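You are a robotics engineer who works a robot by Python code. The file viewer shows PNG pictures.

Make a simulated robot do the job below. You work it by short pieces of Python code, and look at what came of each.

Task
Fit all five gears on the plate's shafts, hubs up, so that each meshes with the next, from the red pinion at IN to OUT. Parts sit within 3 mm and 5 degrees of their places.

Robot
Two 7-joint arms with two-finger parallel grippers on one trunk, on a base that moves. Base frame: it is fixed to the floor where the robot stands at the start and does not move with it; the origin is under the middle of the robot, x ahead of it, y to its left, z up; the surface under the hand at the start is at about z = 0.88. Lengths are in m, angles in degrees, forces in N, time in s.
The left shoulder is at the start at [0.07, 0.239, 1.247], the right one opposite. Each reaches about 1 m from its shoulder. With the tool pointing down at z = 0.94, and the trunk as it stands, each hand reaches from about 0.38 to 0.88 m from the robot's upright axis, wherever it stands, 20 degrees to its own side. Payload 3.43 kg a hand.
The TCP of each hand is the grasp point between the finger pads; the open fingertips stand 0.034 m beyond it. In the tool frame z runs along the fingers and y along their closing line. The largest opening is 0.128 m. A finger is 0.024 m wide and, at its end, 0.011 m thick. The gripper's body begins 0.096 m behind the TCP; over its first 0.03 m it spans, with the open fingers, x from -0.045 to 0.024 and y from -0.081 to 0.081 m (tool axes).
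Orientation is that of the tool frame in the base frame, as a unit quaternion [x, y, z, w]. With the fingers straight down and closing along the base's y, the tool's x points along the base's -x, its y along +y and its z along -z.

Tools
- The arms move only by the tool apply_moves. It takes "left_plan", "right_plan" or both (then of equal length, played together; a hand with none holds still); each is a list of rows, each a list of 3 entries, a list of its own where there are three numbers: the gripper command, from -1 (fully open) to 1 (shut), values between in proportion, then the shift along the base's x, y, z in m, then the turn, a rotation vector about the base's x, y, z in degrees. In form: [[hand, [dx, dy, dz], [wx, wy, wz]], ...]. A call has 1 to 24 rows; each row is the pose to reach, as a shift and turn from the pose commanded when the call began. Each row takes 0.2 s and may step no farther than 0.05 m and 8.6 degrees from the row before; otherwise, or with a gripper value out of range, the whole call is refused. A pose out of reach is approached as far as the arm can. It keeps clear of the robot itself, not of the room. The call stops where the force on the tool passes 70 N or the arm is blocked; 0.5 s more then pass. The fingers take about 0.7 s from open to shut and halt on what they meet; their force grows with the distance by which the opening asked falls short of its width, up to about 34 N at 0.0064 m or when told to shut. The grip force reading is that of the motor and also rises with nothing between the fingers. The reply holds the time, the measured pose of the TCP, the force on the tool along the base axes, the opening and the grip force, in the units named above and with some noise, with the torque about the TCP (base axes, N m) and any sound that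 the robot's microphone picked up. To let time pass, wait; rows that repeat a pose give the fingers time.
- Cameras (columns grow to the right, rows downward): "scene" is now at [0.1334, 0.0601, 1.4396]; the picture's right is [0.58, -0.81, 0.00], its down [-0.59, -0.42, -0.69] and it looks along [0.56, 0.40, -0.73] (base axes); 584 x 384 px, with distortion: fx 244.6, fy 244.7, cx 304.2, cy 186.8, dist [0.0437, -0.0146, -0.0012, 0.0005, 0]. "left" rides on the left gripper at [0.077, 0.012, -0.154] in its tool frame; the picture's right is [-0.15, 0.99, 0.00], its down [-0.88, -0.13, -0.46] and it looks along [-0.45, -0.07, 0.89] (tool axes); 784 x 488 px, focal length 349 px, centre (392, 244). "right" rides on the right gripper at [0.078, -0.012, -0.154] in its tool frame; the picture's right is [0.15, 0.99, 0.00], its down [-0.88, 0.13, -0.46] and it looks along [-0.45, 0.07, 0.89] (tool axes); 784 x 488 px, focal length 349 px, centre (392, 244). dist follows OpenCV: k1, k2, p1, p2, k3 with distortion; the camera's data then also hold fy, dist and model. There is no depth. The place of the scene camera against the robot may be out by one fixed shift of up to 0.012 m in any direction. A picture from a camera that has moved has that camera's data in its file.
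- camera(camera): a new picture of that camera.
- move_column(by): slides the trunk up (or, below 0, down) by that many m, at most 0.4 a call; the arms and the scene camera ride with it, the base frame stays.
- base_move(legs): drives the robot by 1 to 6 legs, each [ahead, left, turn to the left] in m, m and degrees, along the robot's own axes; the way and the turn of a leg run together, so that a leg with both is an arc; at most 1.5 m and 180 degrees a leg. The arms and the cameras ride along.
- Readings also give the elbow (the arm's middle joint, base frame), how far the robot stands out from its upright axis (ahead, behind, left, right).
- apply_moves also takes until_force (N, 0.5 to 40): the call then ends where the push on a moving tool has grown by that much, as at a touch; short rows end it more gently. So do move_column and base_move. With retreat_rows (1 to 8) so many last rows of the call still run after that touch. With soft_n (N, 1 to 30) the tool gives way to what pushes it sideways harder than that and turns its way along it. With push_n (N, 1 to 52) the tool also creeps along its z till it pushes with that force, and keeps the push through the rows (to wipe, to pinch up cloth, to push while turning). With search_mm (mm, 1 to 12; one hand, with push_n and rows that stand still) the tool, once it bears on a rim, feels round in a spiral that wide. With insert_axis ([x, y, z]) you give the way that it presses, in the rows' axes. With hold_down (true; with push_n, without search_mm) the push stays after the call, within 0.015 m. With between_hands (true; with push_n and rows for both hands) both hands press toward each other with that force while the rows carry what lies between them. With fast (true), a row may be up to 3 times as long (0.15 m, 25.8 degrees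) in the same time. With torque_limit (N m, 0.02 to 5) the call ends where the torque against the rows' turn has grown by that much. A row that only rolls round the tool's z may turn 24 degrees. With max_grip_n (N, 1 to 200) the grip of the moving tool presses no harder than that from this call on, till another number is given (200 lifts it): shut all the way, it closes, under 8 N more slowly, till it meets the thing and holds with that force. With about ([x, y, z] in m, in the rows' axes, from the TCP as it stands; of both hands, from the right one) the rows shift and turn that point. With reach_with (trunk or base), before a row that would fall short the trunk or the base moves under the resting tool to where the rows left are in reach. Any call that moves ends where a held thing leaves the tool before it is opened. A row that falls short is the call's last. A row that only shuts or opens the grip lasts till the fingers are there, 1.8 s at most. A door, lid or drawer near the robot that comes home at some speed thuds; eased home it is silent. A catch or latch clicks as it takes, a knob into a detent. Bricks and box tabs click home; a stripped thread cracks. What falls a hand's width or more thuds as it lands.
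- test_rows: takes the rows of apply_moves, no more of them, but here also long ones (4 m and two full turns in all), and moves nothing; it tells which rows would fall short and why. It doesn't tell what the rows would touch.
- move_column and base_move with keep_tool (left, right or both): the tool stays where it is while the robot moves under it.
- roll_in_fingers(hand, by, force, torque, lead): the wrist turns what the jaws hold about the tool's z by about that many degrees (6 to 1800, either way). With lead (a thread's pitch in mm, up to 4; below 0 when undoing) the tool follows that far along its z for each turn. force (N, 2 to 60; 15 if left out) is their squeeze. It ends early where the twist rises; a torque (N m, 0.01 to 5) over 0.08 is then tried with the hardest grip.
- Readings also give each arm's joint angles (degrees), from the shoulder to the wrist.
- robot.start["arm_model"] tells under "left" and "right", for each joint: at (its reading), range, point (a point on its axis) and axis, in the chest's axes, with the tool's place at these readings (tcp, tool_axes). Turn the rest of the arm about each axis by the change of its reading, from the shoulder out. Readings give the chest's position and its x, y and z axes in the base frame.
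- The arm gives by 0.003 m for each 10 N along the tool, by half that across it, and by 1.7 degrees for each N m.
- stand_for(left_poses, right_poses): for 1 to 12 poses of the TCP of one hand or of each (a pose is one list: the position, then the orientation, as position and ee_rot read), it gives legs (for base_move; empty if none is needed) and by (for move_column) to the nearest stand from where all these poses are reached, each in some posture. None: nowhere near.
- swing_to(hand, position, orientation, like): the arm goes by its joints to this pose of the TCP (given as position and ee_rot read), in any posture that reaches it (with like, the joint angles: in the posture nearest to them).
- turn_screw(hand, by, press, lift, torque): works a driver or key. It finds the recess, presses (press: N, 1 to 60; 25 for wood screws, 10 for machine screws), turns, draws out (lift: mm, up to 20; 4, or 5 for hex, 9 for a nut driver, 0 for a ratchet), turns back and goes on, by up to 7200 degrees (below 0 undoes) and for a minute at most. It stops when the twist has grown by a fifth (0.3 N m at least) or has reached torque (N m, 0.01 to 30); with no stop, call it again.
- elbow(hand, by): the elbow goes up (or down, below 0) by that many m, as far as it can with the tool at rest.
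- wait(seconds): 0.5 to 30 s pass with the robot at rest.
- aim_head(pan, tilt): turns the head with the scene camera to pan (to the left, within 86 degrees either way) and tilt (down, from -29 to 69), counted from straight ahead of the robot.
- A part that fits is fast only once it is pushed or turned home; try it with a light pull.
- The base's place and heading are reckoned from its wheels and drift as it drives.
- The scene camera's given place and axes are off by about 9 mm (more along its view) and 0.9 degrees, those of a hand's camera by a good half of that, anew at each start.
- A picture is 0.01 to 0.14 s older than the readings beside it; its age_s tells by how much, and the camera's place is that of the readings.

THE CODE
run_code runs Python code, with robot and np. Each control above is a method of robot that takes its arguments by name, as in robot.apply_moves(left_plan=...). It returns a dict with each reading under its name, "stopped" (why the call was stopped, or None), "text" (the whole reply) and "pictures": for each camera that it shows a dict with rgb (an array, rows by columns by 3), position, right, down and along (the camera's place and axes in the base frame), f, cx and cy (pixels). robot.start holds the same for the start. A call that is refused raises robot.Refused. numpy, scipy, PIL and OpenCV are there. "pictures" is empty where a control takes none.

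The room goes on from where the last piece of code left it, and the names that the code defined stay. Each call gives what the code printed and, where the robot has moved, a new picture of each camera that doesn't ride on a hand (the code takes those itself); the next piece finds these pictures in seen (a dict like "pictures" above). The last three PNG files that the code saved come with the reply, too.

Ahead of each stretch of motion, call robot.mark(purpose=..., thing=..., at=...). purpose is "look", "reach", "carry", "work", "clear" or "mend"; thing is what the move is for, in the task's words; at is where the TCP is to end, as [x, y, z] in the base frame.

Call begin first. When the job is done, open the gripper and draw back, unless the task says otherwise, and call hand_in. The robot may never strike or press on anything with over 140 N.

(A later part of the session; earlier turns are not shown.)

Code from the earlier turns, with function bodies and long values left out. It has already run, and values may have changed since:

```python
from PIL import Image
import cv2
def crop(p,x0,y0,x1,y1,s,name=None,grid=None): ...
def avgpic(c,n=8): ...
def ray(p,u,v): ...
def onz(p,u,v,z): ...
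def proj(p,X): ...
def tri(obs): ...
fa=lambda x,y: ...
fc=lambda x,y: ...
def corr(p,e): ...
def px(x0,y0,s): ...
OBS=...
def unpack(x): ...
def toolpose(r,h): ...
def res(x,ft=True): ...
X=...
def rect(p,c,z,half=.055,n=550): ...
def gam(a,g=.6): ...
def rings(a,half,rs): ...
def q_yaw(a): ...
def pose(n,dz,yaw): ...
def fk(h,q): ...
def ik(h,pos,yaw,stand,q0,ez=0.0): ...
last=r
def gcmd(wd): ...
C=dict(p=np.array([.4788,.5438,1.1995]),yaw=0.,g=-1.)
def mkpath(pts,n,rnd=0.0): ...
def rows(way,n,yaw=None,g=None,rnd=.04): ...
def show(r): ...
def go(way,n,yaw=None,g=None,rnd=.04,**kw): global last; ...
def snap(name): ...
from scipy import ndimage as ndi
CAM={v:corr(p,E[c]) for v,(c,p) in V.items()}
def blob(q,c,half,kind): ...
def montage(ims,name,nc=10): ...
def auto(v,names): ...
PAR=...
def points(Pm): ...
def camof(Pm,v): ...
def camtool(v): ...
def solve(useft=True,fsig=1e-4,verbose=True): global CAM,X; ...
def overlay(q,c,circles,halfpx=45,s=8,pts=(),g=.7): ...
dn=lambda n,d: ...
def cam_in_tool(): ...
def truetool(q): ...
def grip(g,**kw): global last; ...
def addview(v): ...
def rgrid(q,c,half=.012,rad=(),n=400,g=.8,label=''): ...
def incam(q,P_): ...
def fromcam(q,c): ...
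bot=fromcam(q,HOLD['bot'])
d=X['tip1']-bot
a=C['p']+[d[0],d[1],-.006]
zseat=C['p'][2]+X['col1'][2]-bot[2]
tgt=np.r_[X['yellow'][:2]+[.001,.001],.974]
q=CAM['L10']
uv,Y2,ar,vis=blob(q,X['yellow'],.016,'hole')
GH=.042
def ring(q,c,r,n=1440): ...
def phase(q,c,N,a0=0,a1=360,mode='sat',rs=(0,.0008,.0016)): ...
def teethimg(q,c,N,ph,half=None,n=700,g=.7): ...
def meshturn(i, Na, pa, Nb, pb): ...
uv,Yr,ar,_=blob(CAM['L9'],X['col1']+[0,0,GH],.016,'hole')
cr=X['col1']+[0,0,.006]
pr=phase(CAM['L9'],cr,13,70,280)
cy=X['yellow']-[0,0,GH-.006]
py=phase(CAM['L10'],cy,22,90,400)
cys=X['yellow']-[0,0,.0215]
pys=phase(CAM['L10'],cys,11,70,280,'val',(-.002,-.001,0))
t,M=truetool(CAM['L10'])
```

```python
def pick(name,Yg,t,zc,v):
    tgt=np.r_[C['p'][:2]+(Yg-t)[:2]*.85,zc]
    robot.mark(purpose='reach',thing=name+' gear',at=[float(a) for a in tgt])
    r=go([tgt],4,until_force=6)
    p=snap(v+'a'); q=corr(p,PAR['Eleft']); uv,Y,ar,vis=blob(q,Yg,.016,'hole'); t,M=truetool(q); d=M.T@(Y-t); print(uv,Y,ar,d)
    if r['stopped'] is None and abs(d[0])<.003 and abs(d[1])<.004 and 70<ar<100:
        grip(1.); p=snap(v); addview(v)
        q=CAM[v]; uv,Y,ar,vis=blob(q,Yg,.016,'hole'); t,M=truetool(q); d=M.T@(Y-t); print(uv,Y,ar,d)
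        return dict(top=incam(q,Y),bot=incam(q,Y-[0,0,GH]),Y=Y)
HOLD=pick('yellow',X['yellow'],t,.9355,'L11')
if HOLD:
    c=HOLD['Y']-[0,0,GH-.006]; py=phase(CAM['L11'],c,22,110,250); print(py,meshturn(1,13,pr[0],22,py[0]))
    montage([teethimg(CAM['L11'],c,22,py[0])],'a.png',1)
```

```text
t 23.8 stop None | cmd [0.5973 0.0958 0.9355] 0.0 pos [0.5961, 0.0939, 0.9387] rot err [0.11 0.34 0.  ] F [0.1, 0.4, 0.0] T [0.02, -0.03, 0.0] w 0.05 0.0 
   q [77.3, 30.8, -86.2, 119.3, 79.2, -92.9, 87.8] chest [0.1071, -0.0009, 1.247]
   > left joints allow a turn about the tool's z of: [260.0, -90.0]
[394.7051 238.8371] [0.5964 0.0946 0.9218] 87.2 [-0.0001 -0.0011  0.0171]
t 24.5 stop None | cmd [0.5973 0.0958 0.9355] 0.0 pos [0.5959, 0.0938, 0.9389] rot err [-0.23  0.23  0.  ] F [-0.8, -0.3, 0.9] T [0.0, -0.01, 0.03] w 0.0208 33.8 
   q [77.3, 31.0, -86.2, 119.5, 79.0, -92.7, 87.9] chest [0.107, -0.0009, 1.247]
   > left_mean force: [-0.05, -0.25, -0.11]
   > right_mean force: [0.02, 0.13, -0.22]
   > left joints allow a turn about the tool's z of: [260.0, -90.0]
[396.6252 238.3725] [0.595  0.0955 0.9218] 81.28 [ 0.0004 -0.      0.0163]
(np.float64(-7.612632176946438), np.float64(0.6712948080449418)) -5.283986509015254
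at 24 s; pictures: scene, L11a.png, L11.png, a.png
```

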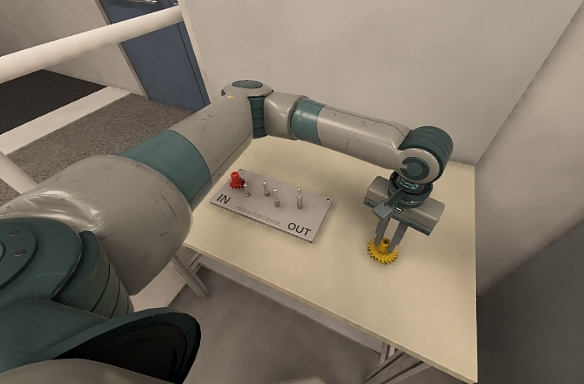

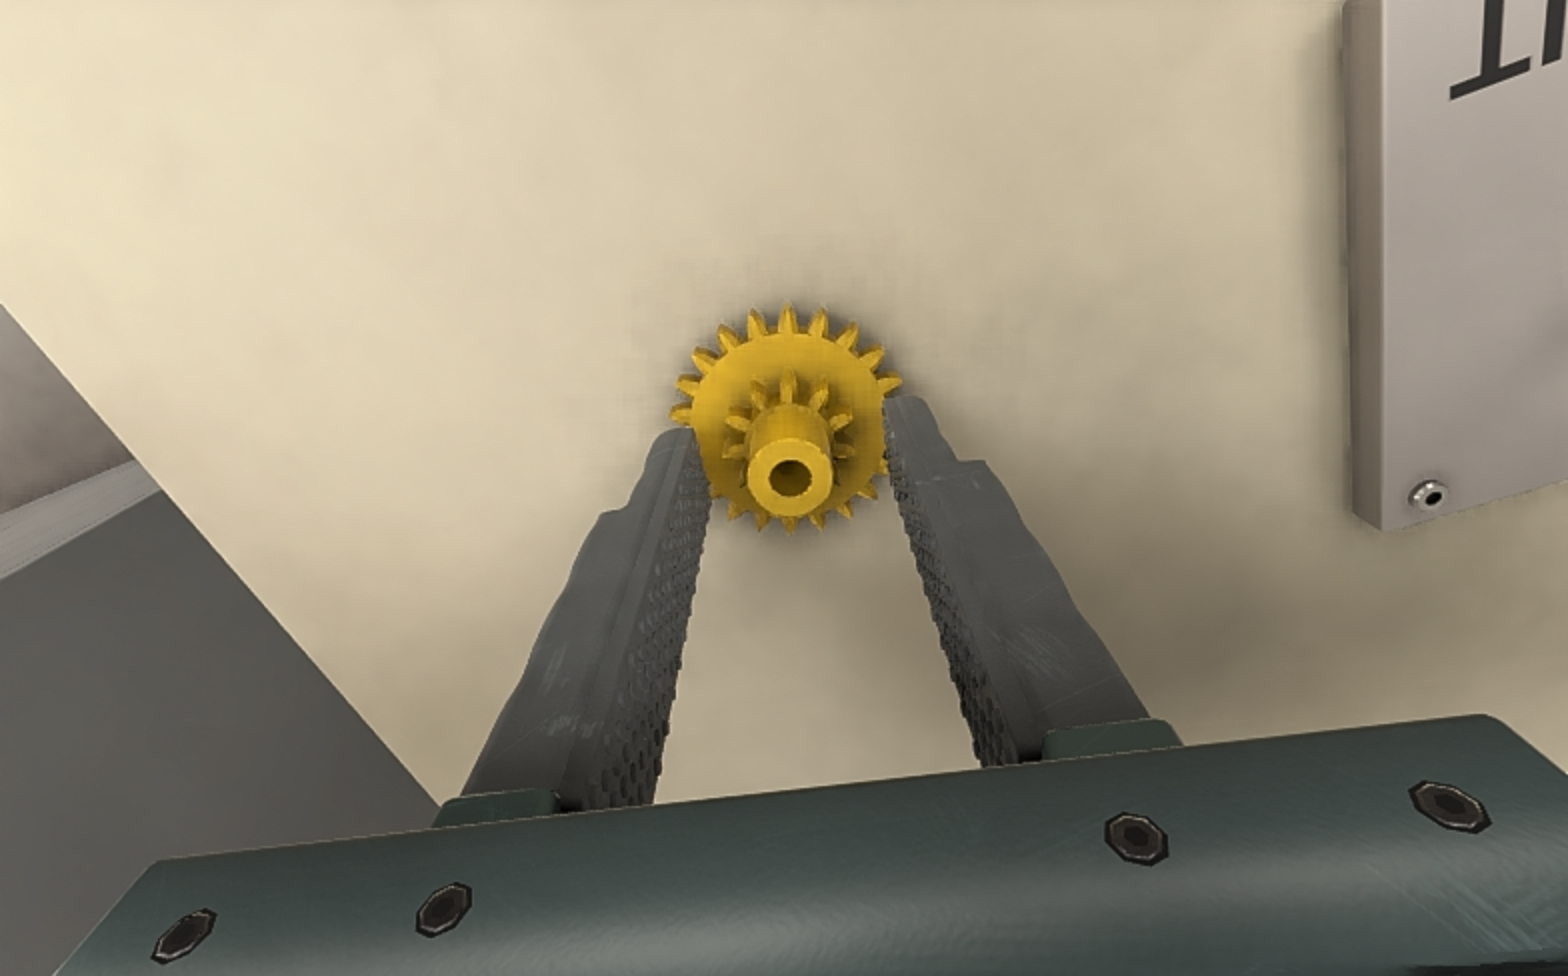

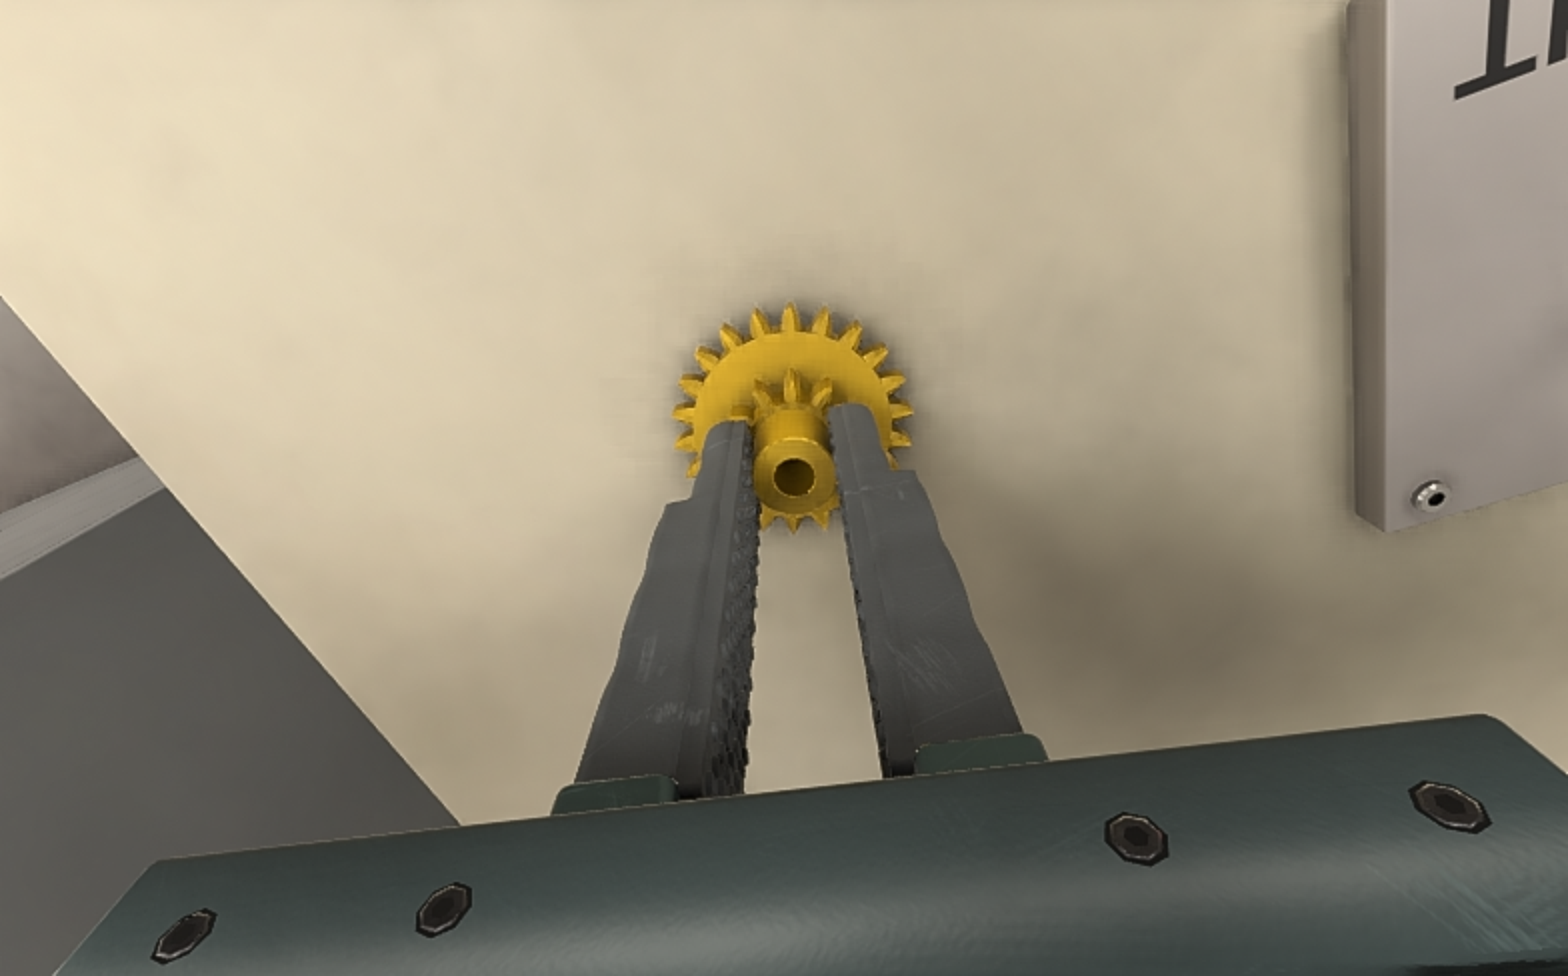

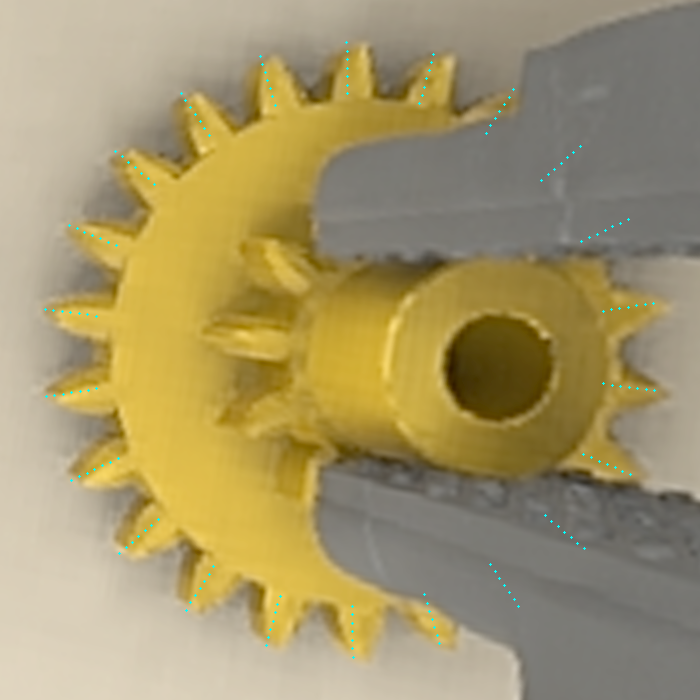

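```python
tgt=np.r_[X['tip2'][:2]+[.002,.0015],1.003]
robot.mark(purpose='carry',thing='yellow gear',at=[float(tgt[0]),float(tgt[1]),.956])
go([np.r_[C['p'][:2],1.052],np.r_[tgt[:2],1.052],tgt],16,yaw=-5.2,rnd=.05)
p=snap('L12'); addview('L12')
```

```text
t 29.0 stop None | cmd [0.5254 0.4796 1.003 ] -5.2 pos [0.5254, 0.479, 1.0054] rot err [-0.12 -0.22 -0.19] F [-0.3, -0.4, -0.9] T [0.01, -0.02, 0.02] w 0.0208 33.9 
   q [74.8, 85.4, -75.1, 124.4, 88.7, -90.2, 33.5] chest [0.1067, 0.0009, 1.2499]
   > left joints allow a turn about the tool's z of: [200.0, -130.0]
at 29 s; pictures: scene, L12.png
```

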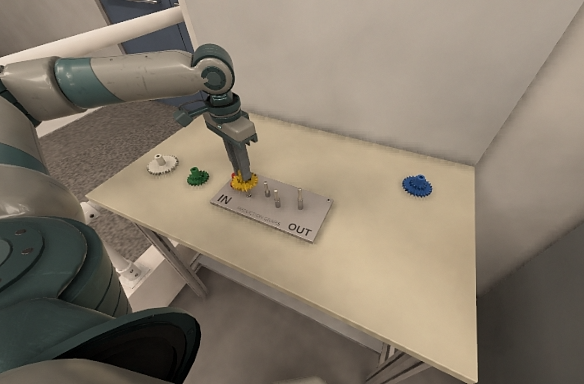

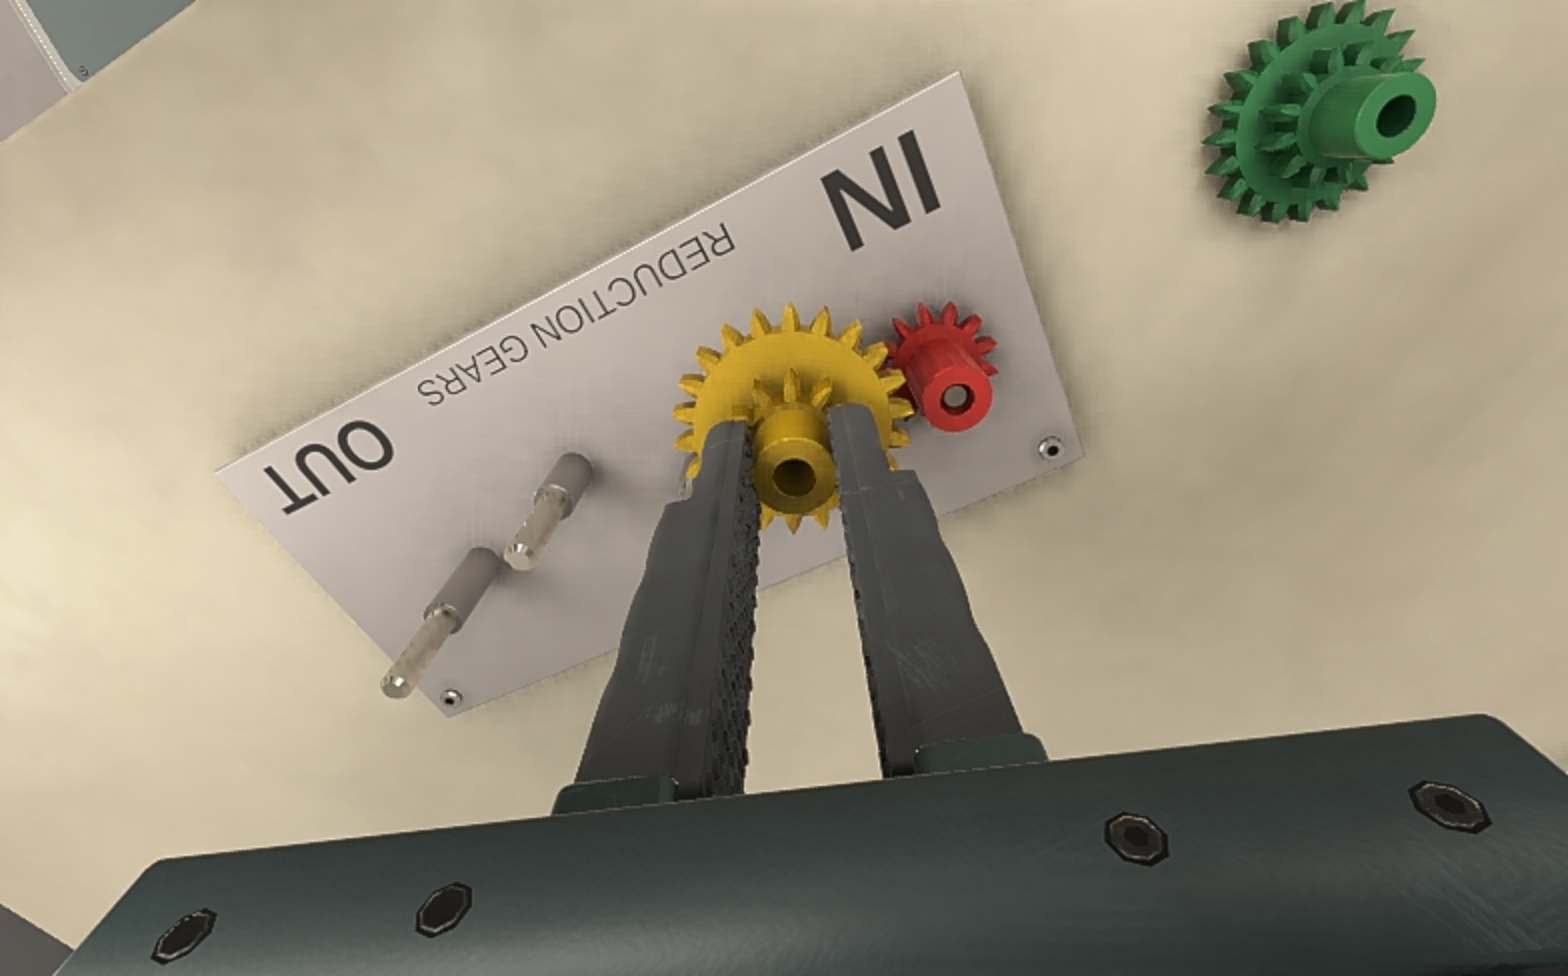

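```python
auto('L12',['green']+list('INOUT')); solve(verbose=False)
def check(v,i):
    q=CAM[v]; top=fromcam(q,HOLD['top']); bot=fromcam(q,HOLD['bot']); uv,Y,ar,vis=blob(q,top,.016,'hole')
    print('top',top,'bot',bot,'slip',(Y-top)*1000,'to shaft',(X['tip%d'%i]-bot)*1000,'to seat',X['col%d'%i][2]-bot[2])
    return top,bot
top,bot=check('L12',2)
# same model applied to the seated red pinion
uv,Y,ar,_=blob(CAM['L6'],np.r_[.3933,.4634,X['red'][2]],.016,'hole'); print('red seated check',(fromcam(CAM['L8'],incam(CAM['L6'],Y-[0,0,GH]))-X['col1'])*1000)
uv,Yr,ar,_=blob(CAM['L12'],X['col1']+[0,0,GH],.016,'hole'); print('red on shaft',(Yr-X['col1'])*1000,ar)
q=CAM['L12']; cr=X['col1']+[0,0,.006]; pr=phase(q,cr,13,70,230); py=phase(q,bot+[0,0,.006],22,130,250); print(pr,py,meshturn(1,13,pr[0],22,py[0]))
montage([teethimg(q,cr,13,pr[0],n=400),teethimg(q,bot+[0,0,.006],22,py[0],n=400),rgrid(q,X['tip4'],.01,[.0048]),rgrid(q,X['tip5'],.01,[.0048])],'a.png',4)
```

```text
L12 green [697.6  57.7] [-0.5 -1.2] 88
L12 I [459.3  86. ] [-0.4 -0.9] 136
L12 N [432.8  99.7] [-0.4 -0.8] 347
L12 O [182.3 222.4] [-0.3 -0.2] 191
L12 U [160.2 232.8] [-0.2 -0. ] 167
L12 T [144.7 246.2] [-0.3 -0.1] 115
top [0.523  0.4787 0.9898] bot [0.5233 0.4788 0.9478] slip [0.1366 0.0266 0.    ] to shaft [  0.05    -0.7636 -12.349 ] to seat -0.04859356362022427
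red seated check [ 0.2134 -0.0173  0.9145]
red on shaft [ 0.4117 -0.0975 42.    ] 92.88000000000001
(np.float64(-11.307416219408962), np.float64(0.6471015491762858)) (np.float64(3.4331201869590804), np.float64(0.6670421632970652)) 0.13224043100535224
at 29 s; pictures: a.png
```

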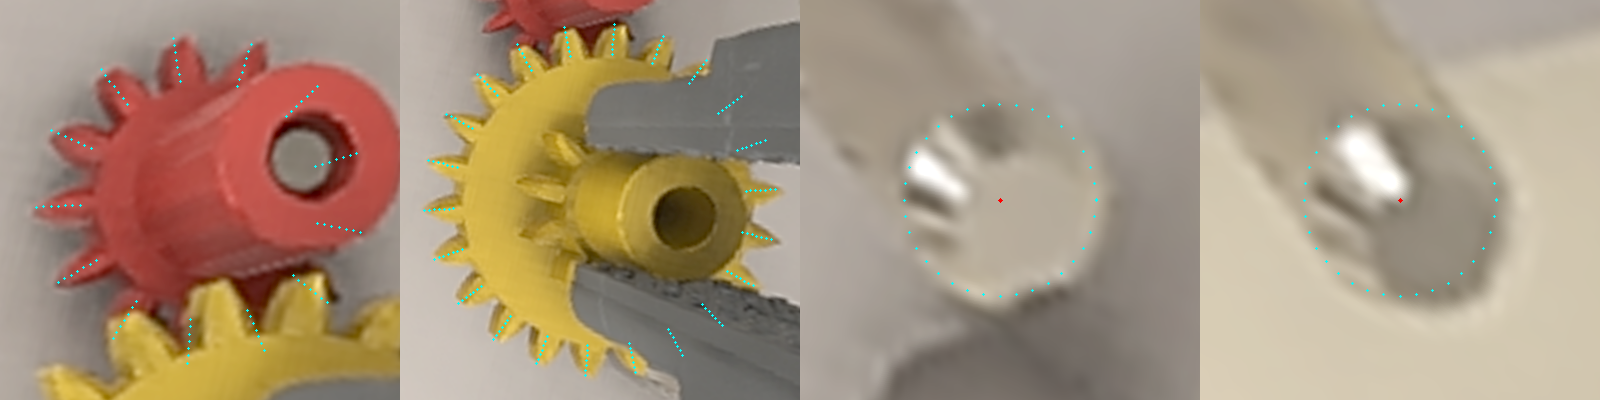

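```python
def insert(name,i,bot,v,dyaw=0.):
    d=X['tip%d'%i]+[.0002,0,0]-bot; a=C['p']+[d[0],d[1],-.006]; zseat=C['p'][2]+X['col%d'%i][2]+.0009-bot[2]
    z0=last['left_position'][2]; c0=C['p'][2]
    robot.mark(purpose='carry',thing=name+' gear',at=[float(a[0]),float(a[1]),float(zseat)])
    r=go([a,np.r_[a[:2],zseat-.005]],11,yaw=C['yaw']+dyaw,rnd=.002,until_force=8)
    trav=z0-r['left_position'][2]; print('travel',trav,'expected',c0-zseat)
    if r['stopped']: C['p'][2]=c0-trav-.0004
    snap(v); addview(v); return r
r=insert('yellow',2,bot,'L13')
```

```text
t 32.1 stop stopped in row 11 (left hand): the force on the tool changed by as much as was asked; the commanded pose now lies on the row's line, as far along as the tool got | cmd [0.5256 0.4788 0.9503] -5.2 pos [0.5249, 0.4776, 0.9586] rot err [-0.01 -0.11 -0.19] F [0.2, 1.0, 0.5] T [0.11, 0.01, -0.03] w 0.0208 34.1 
   q [69.7, 84.8, -77.7, 123.8, 83.9, -84.2, 33.8] chest [0.1066, 0.0009, 1.2498]
   > left joints allow a turn about the tool's z of: [200.0, -130.0]
   > stopped in row 11 (left hand): the force on the tool changed by as much as was asked; the commanded pose now lies on the row's line, as far along as the tool got
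travel 0.046800000000000064 expected 0.04769356362022448
at 32 s; pictures: scene, L13.png
```

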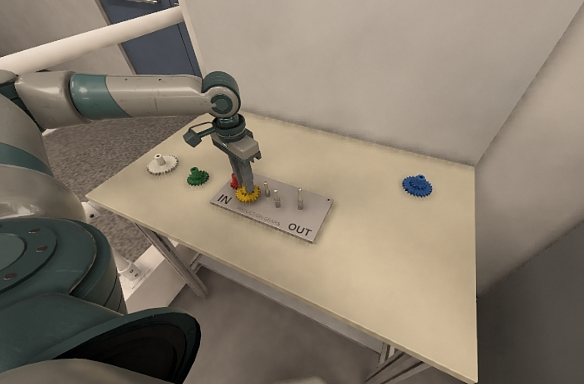

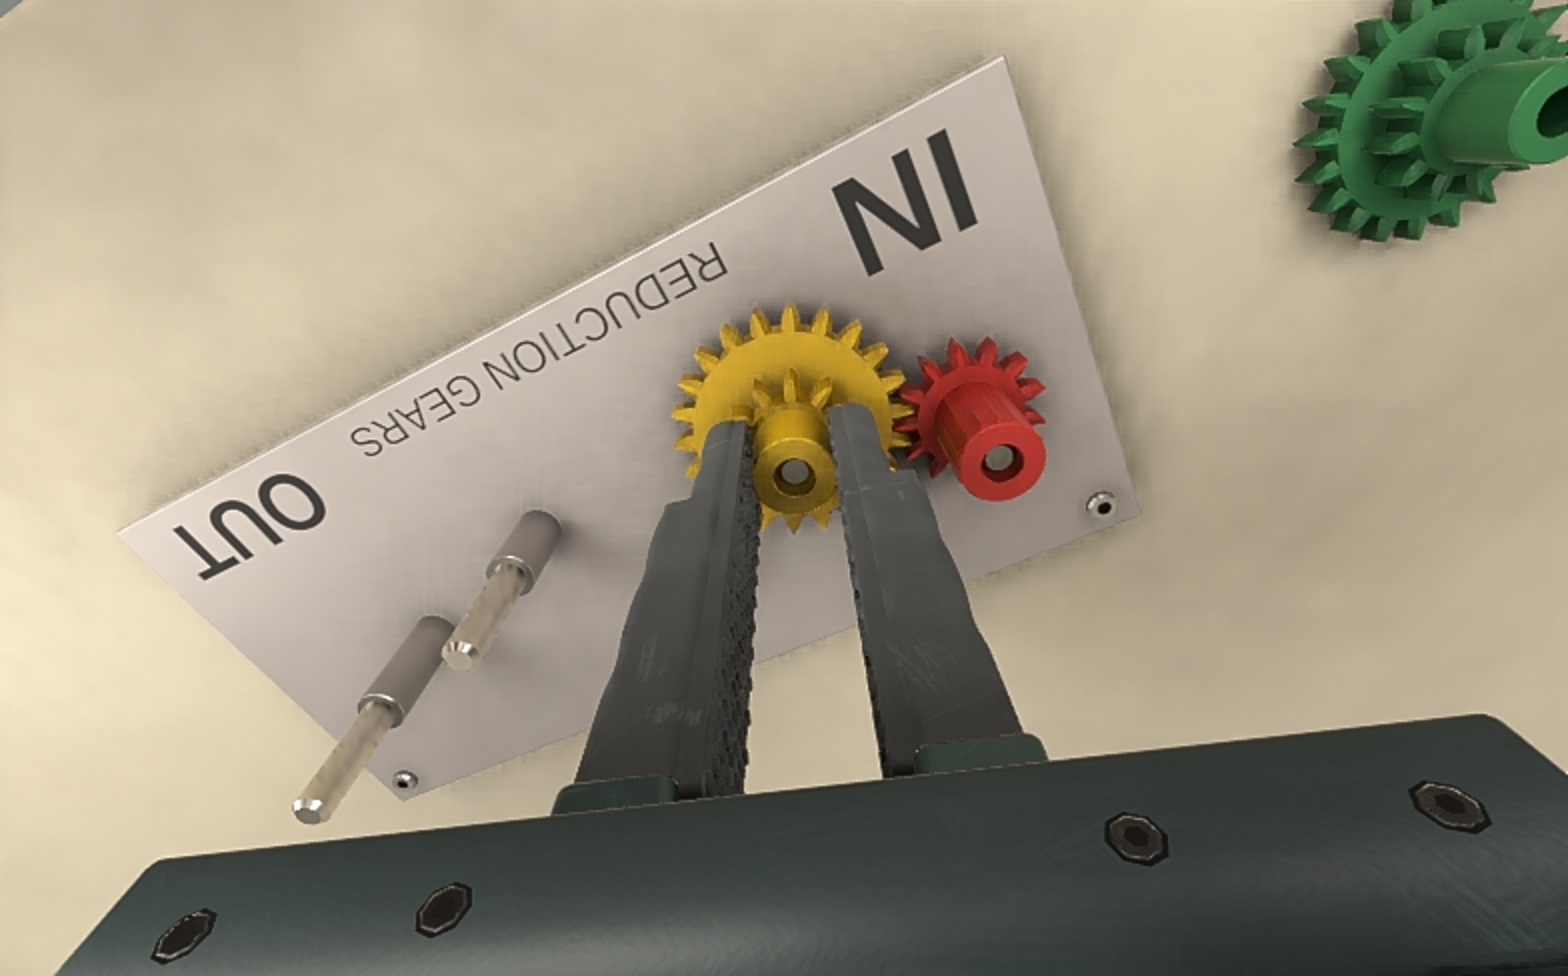

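```python
robot.mark(purpose='clear',thing='yellow gear',at=[float(v) for v in C['p']])
grip(gcmd(.042)); p=snap('L14'); addview('L14')
tgt=np.r_[X['blue'][:2]+[.002,.002],.974]
robot.mark(purpose='reach',thing='blue gear',at=[float(tgt[0]),float(tgt[1]),.938])
r=go([np.r_[C['p'][:2],1.04],np.r_[tgt[:2],1.03],tgt],18,g=gcmd(.05),rnd=.04)
p=snap('L15'); addview('L15')
q=CAM['L15']; uv,Y2,ar,vis=blob(q,X['blue'],.016,'hole'); t,M=truetool(q); print(uv,Y2,ar,t,M.T@(Y2-t))
```

```text
t 32.6 stop None | cmd [0.5256 0.4788 0.9558] -5.2 pos [0.525, 0.4774, 0.9585] rot err [-0.11  0.01 -0.07] F [-0.9, -0.4, -0.2] T [-0.03, 0.01, 0.02] w 0.0416 0.0 
   q [69.7, 84.8, -77.7, 123.8, 83.9, -84.2, 33.8] chest [0.1067, 0.0008, 1.2498]
   > left_mean force: [0.19, 0.15, 0.48]
   > right_mean force: [-0.27, -0.07, 0.0]
   > left joints allow a turn about the tool's z of: [200.0, -130.0]
t 37.5 stop None | cmd [0.8562 0.106  0.974 ] -5.2 pos [0.8543, 0.1053, 0.9753] rot err [-0.01 -0.11  0.04] F [0.2, -0.3, 0.3] T [-0.03, 0.02, 0.0] w 0.0509 0.1 
   q [81.6, 15.7, -78.1, 62.6, 78.2, -94.4, 40.3] chest [0.1084, -0.0015, 1.2478]
   > left joints allow a turn about the tool's z of: [210.0, -130.0]
[392.8809 213.2433] [0.8529 0.1031 0.9218] 86.76 [0.8519 0.1052 0.9763] [-0.001  -0.0019  0.0545]
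at 38 s; pictures: scene, L14.png, L15.png
```

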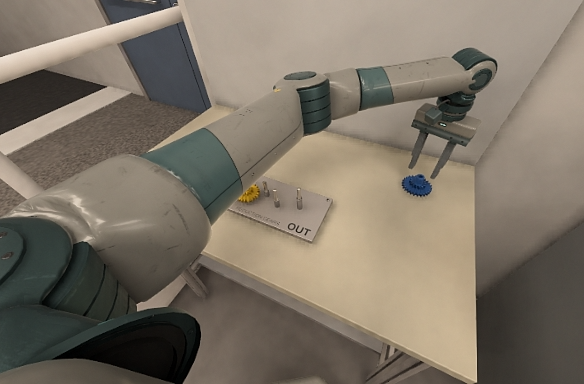

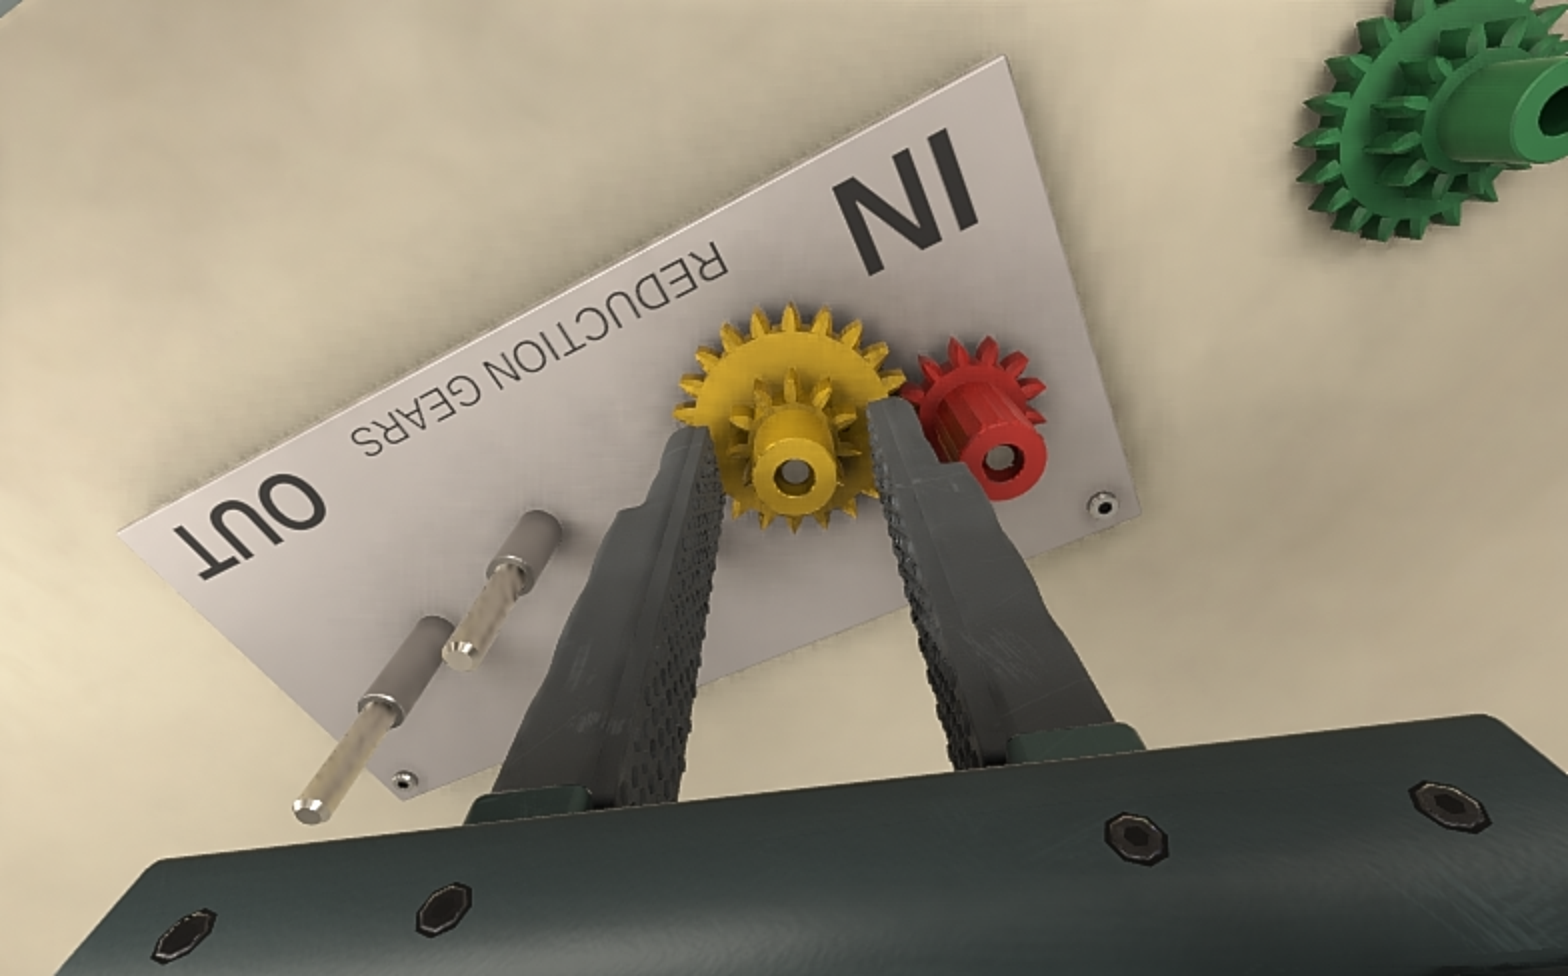

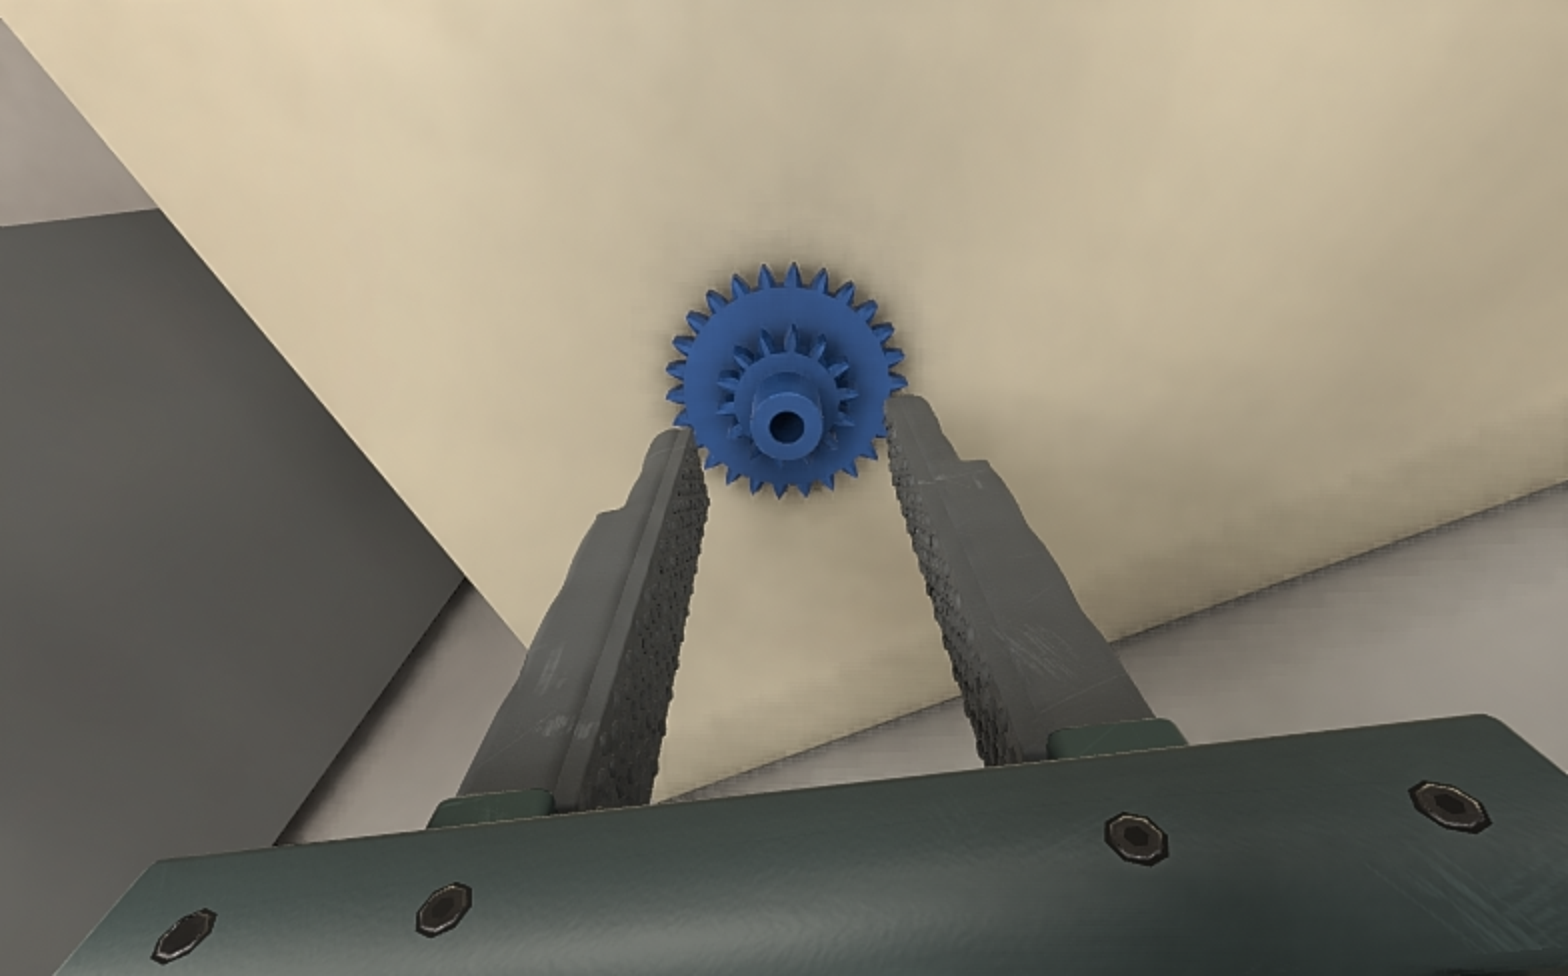

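```python
auto('L14',list('INOUT')); auto('L15',['blue']); solve(verbose=False)
q=CAM['L14']; uv,Yy,ar,_=blob(q,X['col2']+[0,0,GH+.0009],.016,'hole'); print('yellow on shaft',(Yy-X['col2'])*1000,ar)
py=phase(q,Yy-[0,0,GH-.006],22,110,250); pys=phase(q,Yy-[0,0,.0215],11,70,280,'val',(-.002,-.001,0)); print(py,pys)
ims=[teethimg(q,Yy-[0,0,.0215],11,py[0],n=560,g=1.1)]
q=CAM['L15']; cb=X['blue']-[0,0,GH-.006]; print([(N,np.round(phase(q,cb,N,90,270),2)) for N in (25,26,27)])
pb=phase(q,cb,26,90,270); pbs=phase(q,X['blue']-[0,0,.0215],14,70,280,'val',(-.002,-.001,0)); print(pb,pbs)
montage(ims+[teethimg(q,cb,26,pb[0],n=560),teethimg(q,X['blue']-[0,0,.0215],14,pbs[0],n=560)],'a.png',3)
t,M=truetool(q); print(t)
HOLD=pick('blue',X['blue'],t,.9368,'L16')
if HOLD:
    c=HOLD['Y']-[0,0,GH-.006]; pb2=phase(CAM['L16'],c,26,110,250); print(pb2,meshturn(2,11,py[0],26,pb2[0]))
Image.open('a.png').save('a2.png')
```

```text
L14 I [476.2  90.1] [-0.1  0.8] 138
L14 N [443.5 106.9] [-0.1  0.8] 351
L14 O [145.7 250.8] [-0.5  1.4] 194
L14 U [120.2 262.7] [-0.4  1.5] 172
L14 T [102.9 277.7] [-0.5  1.4] 118
L15 blue [392.9 213.2] [-1.3 -0.9] 87
yellow on shaft [ 0.0703 -0.0776 42.9   ] 86.84000000000002
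(np.float64(3.3336929146750722), np.float64(0.6743033387771219)) (np.float64(4.646110988122629), np.float64(0.47114336778054344))
[(25, array([3.33, 0.48])), (26, array([-3.67,  0.51])), (27, array([-3.67,  0.11]))]
(np.float64(-3.668420715788741), np.float64(0.5086010484960135)) (np.float64(6.8878536580987655), np.float64(0.599275051456061))
[0.852  0.1055 0.9763]
t 39.5 stop None | cmd [0.8571 0.1043 0.9368] -5.2 pos [0.8547, 0.1017, 0.9387] rot err [-0.01 -0.11  0.04] F [0.7, 0.2, 0.4] T [0.03, 0.0, 0.0] w 0.0509 0.0 
   q [79.0, 15.0, -79.5, 60.9, 76.9, -91.2, 39.5] chest [0.1079, -0.0012, 1.251]
   > left joints allow a turn about the tool's z of: [210.0, -150.0]
[397.4999 236.9555] [0.8529 0.1041 0.9217] 88.32000000000001 [0.0005 0.0005 0.0176]
t 40.0 stop None | cmd [0.8571 0.1043 0.9368] -5.2 pos [0.8547, 0.1021, 0.9386] rot err [0.   0.   0.04] F [-0.3, 0.5, 0.3] T [-0.01, 0.02, 0.0] w 0.0204 34.1 
   q [79.0, 15.0, -79.5, 60.8, 76.9, -91.2, 39.4] chest [0.1078, -0.0012, 1.251]
   > left_mean force: [0.02, -0.45, 0.02]
   > right_mean force: [-0.17, -0.09, -0.45]
   > left joints allow a turn about the tool's z of: [210.0, -150.0]
[393.5181 238.7652] [0.8534 0.1024 0.9217] 109.56000000000002 [-0.0002 -0.0017  0.0175]
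(np.float64(-5.588275296939874), np.float64(0.47129211073054783)) 3.926864797271977
at 40 s; pictures: scene, L16a.png, L16.png, a2.png
```

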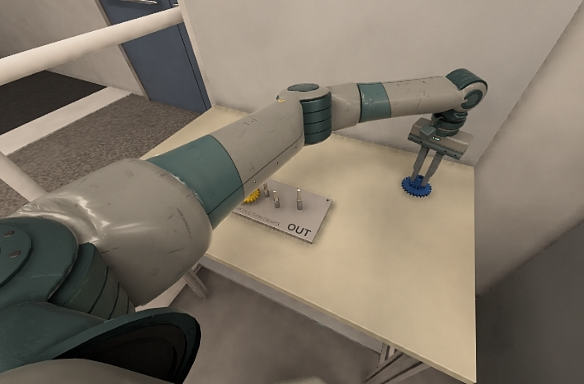

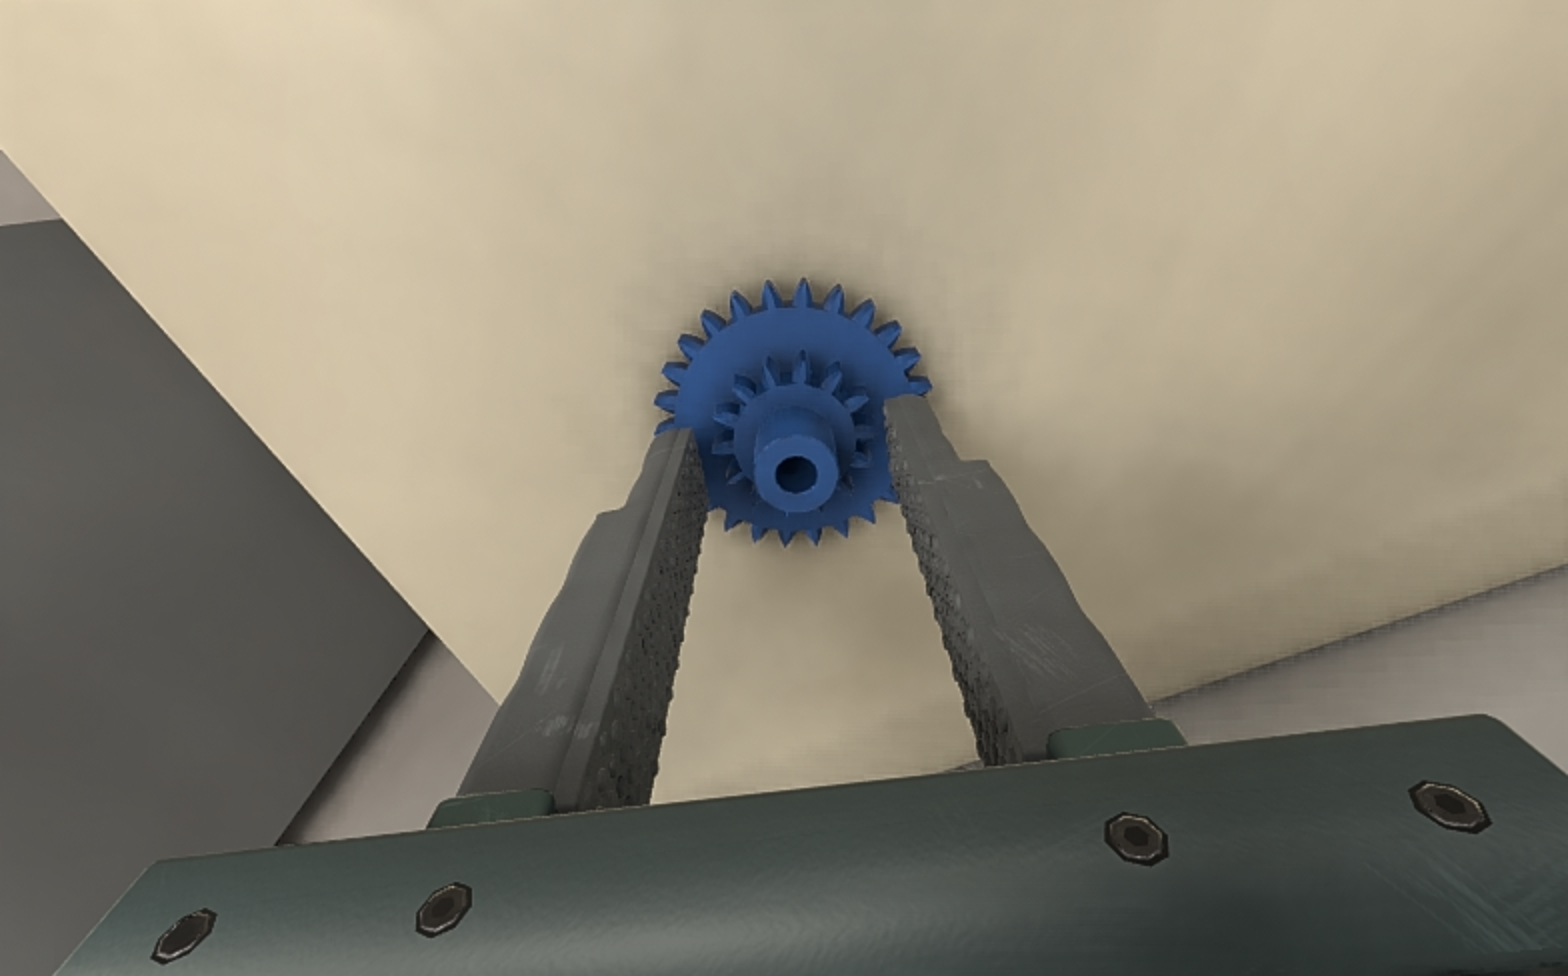

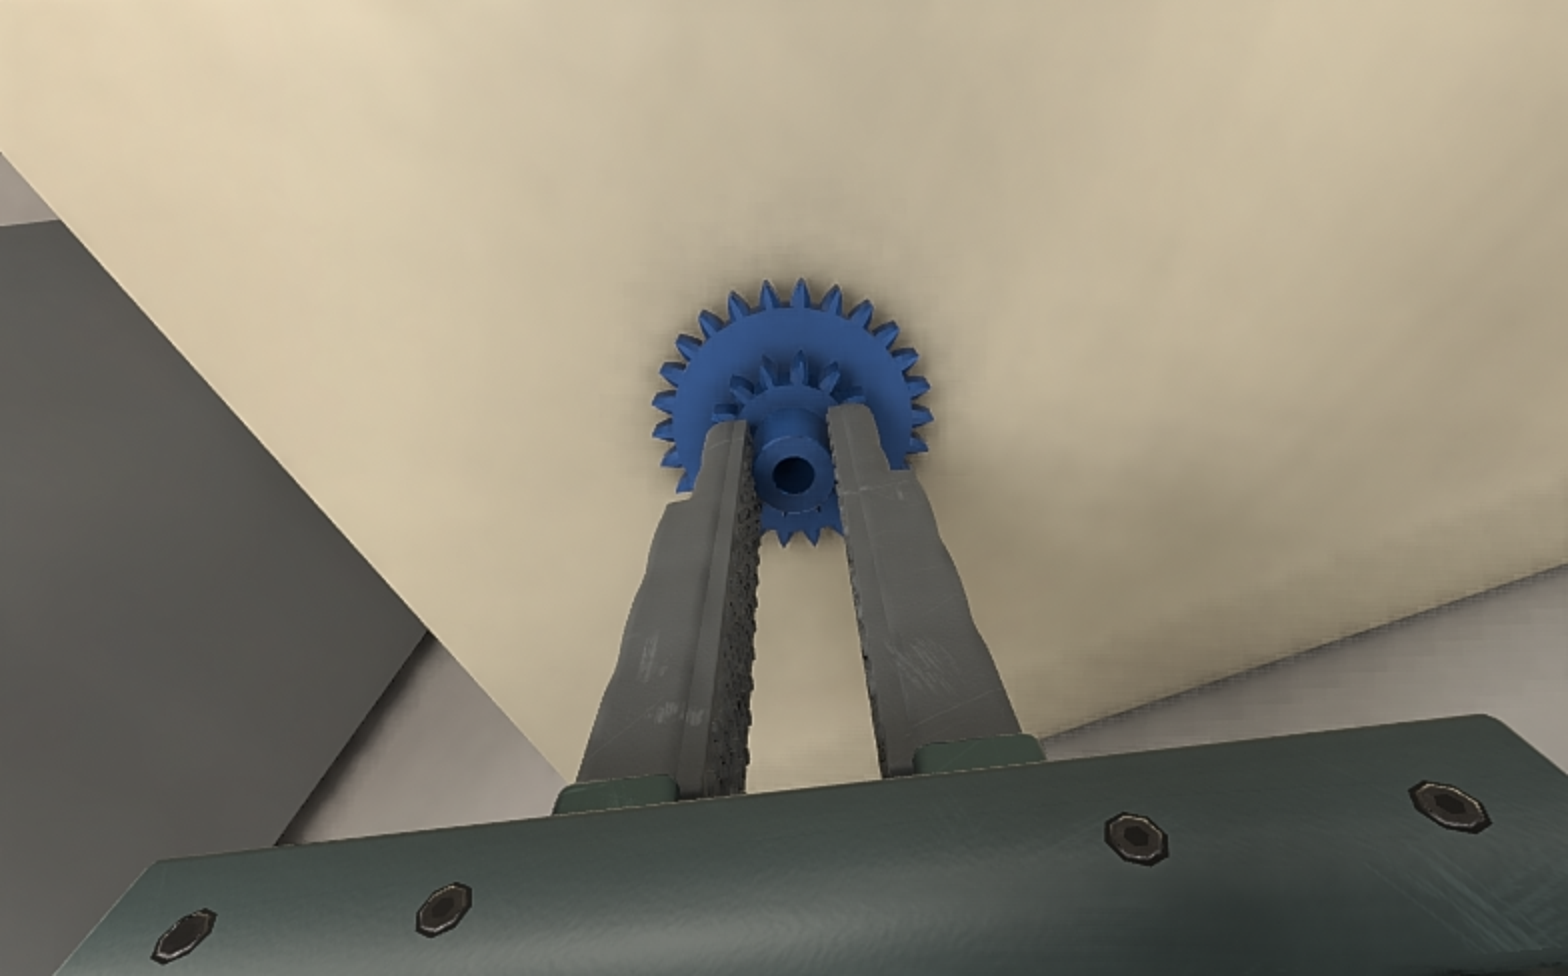

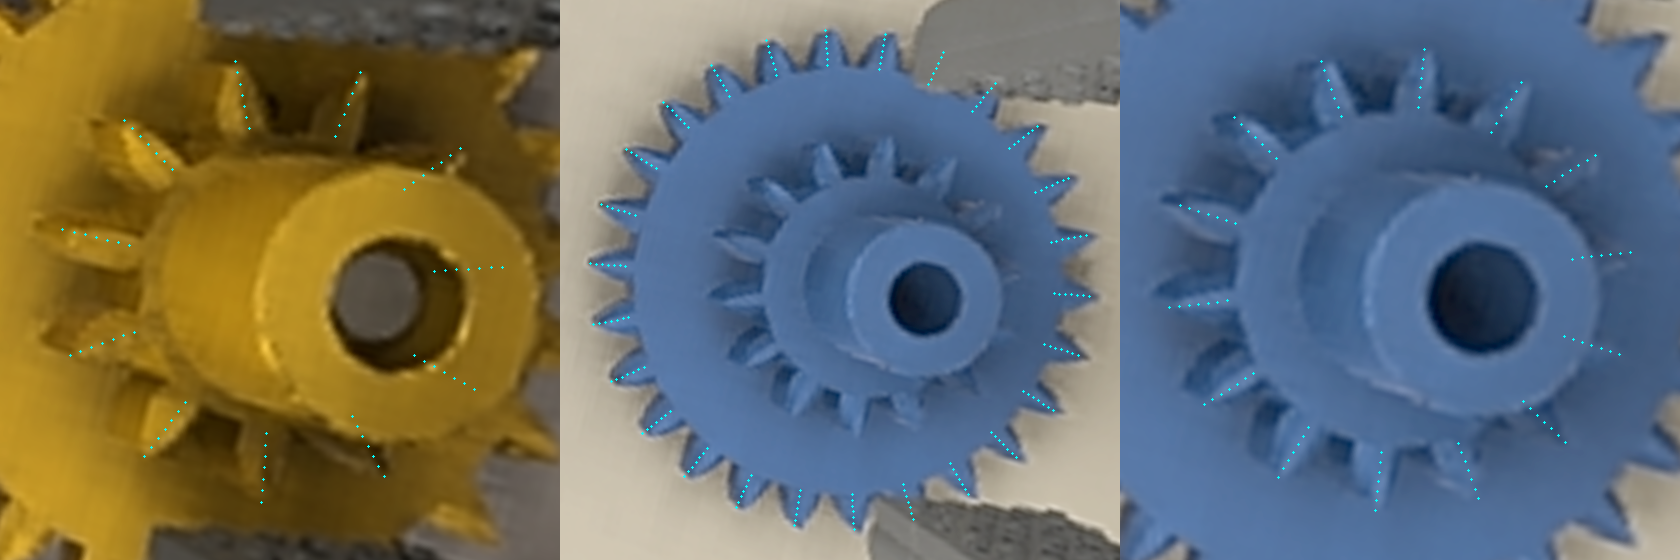

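```python
from scipy.optimize import minimize
def holefit(q,c):
    g=np.log(q['rgb'].astype(float).max(2)+8); th=np.arange(72)*2*np.pi/72; u=np.stack([np.cos(th),np.sin(th),0*th],1)
    def smp(cc,r):
        uv=proj(q,cc+r*u); return ndi.map_coordinates(g,[uv[:,1],uv[:,0]],order=1)
    def sc(x):
        cc=c+np.r_[x[:2],0]/1000; return -np.mean(smp(cc,x[2]/1000+.0004)-smp(cc,x[2]/1000-.0004))
    best=min(((sc([a,b,5.2]),a,b) for a in np.arange(-4,4.1,.5) for b in np.arange(-4,4.1,.5)))
    x0=np.array([best[1],best[2],5.2]); s=minimize(sc,x0,method='Nelder-Mead',options=dict(initial_simplex=np.vstack([x0,x0+.3*np.eye(3)])))
    return c+np.r_[s.x[:2],0]/1000,s.x[2]
q=CAM['L16']; Y,rr=holefit(q,HOLD['Y']); print(Y,rr,proj(q,Y))
HOLD=dict(top=incam(q,Y),bot=incam(q,Y-[0,0,GH]),Y=Y)
pb2=phase(q,Y-[0,0,GH-.006],26,110,250); dy=meshturn(2,11,py[0]+.3,26,pb2[0]); print(pb2,dy)
assert abs(proj(q,Y)[0,0]-396.5)<1
tgt=np.r_[X['tip3'][:2]+[.0025,.001],1.016]
robot.mark(purpose='carry',thing='blue gear',at=[float(tgt[0]),float(tgt[1]),.968])
go([np.r_[C['p'][:2],1.05],np.r_[tgt[:2],1.056],tgt],16,yaw=round(C['yaw']+dy,1),rnd=.05)
p=snap('L17'); addview('L17')
```

```text
[0.853  0.104  0.9217] 5.159576853338045 [[396.5083 237.3331]]
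(np.float64(-3.6182153395686956), np.float64(0.49976937764020607)) 1.8298817629777084
t 44.5 stop None | cmd [0.5588 0.4342 1.016 ] -3.4 pos [0.5572, 0.4328, 1.0187] rot err [ 0.01  0.23 -0.04] F [0.7, 0.7, -1.4] T [0.03, 0.02, 0.02] w 0.0204 34.4 
   q [73.3, 76.9, -70.2, 123.2, 88.8, -95.0, 42.3] chest [0.1054, 0.0002, 1.2533]
   > left joints allow a turn about the tool's z of: [210.0, -130.0]
at 44 s; pictures: scene, L17.png
```

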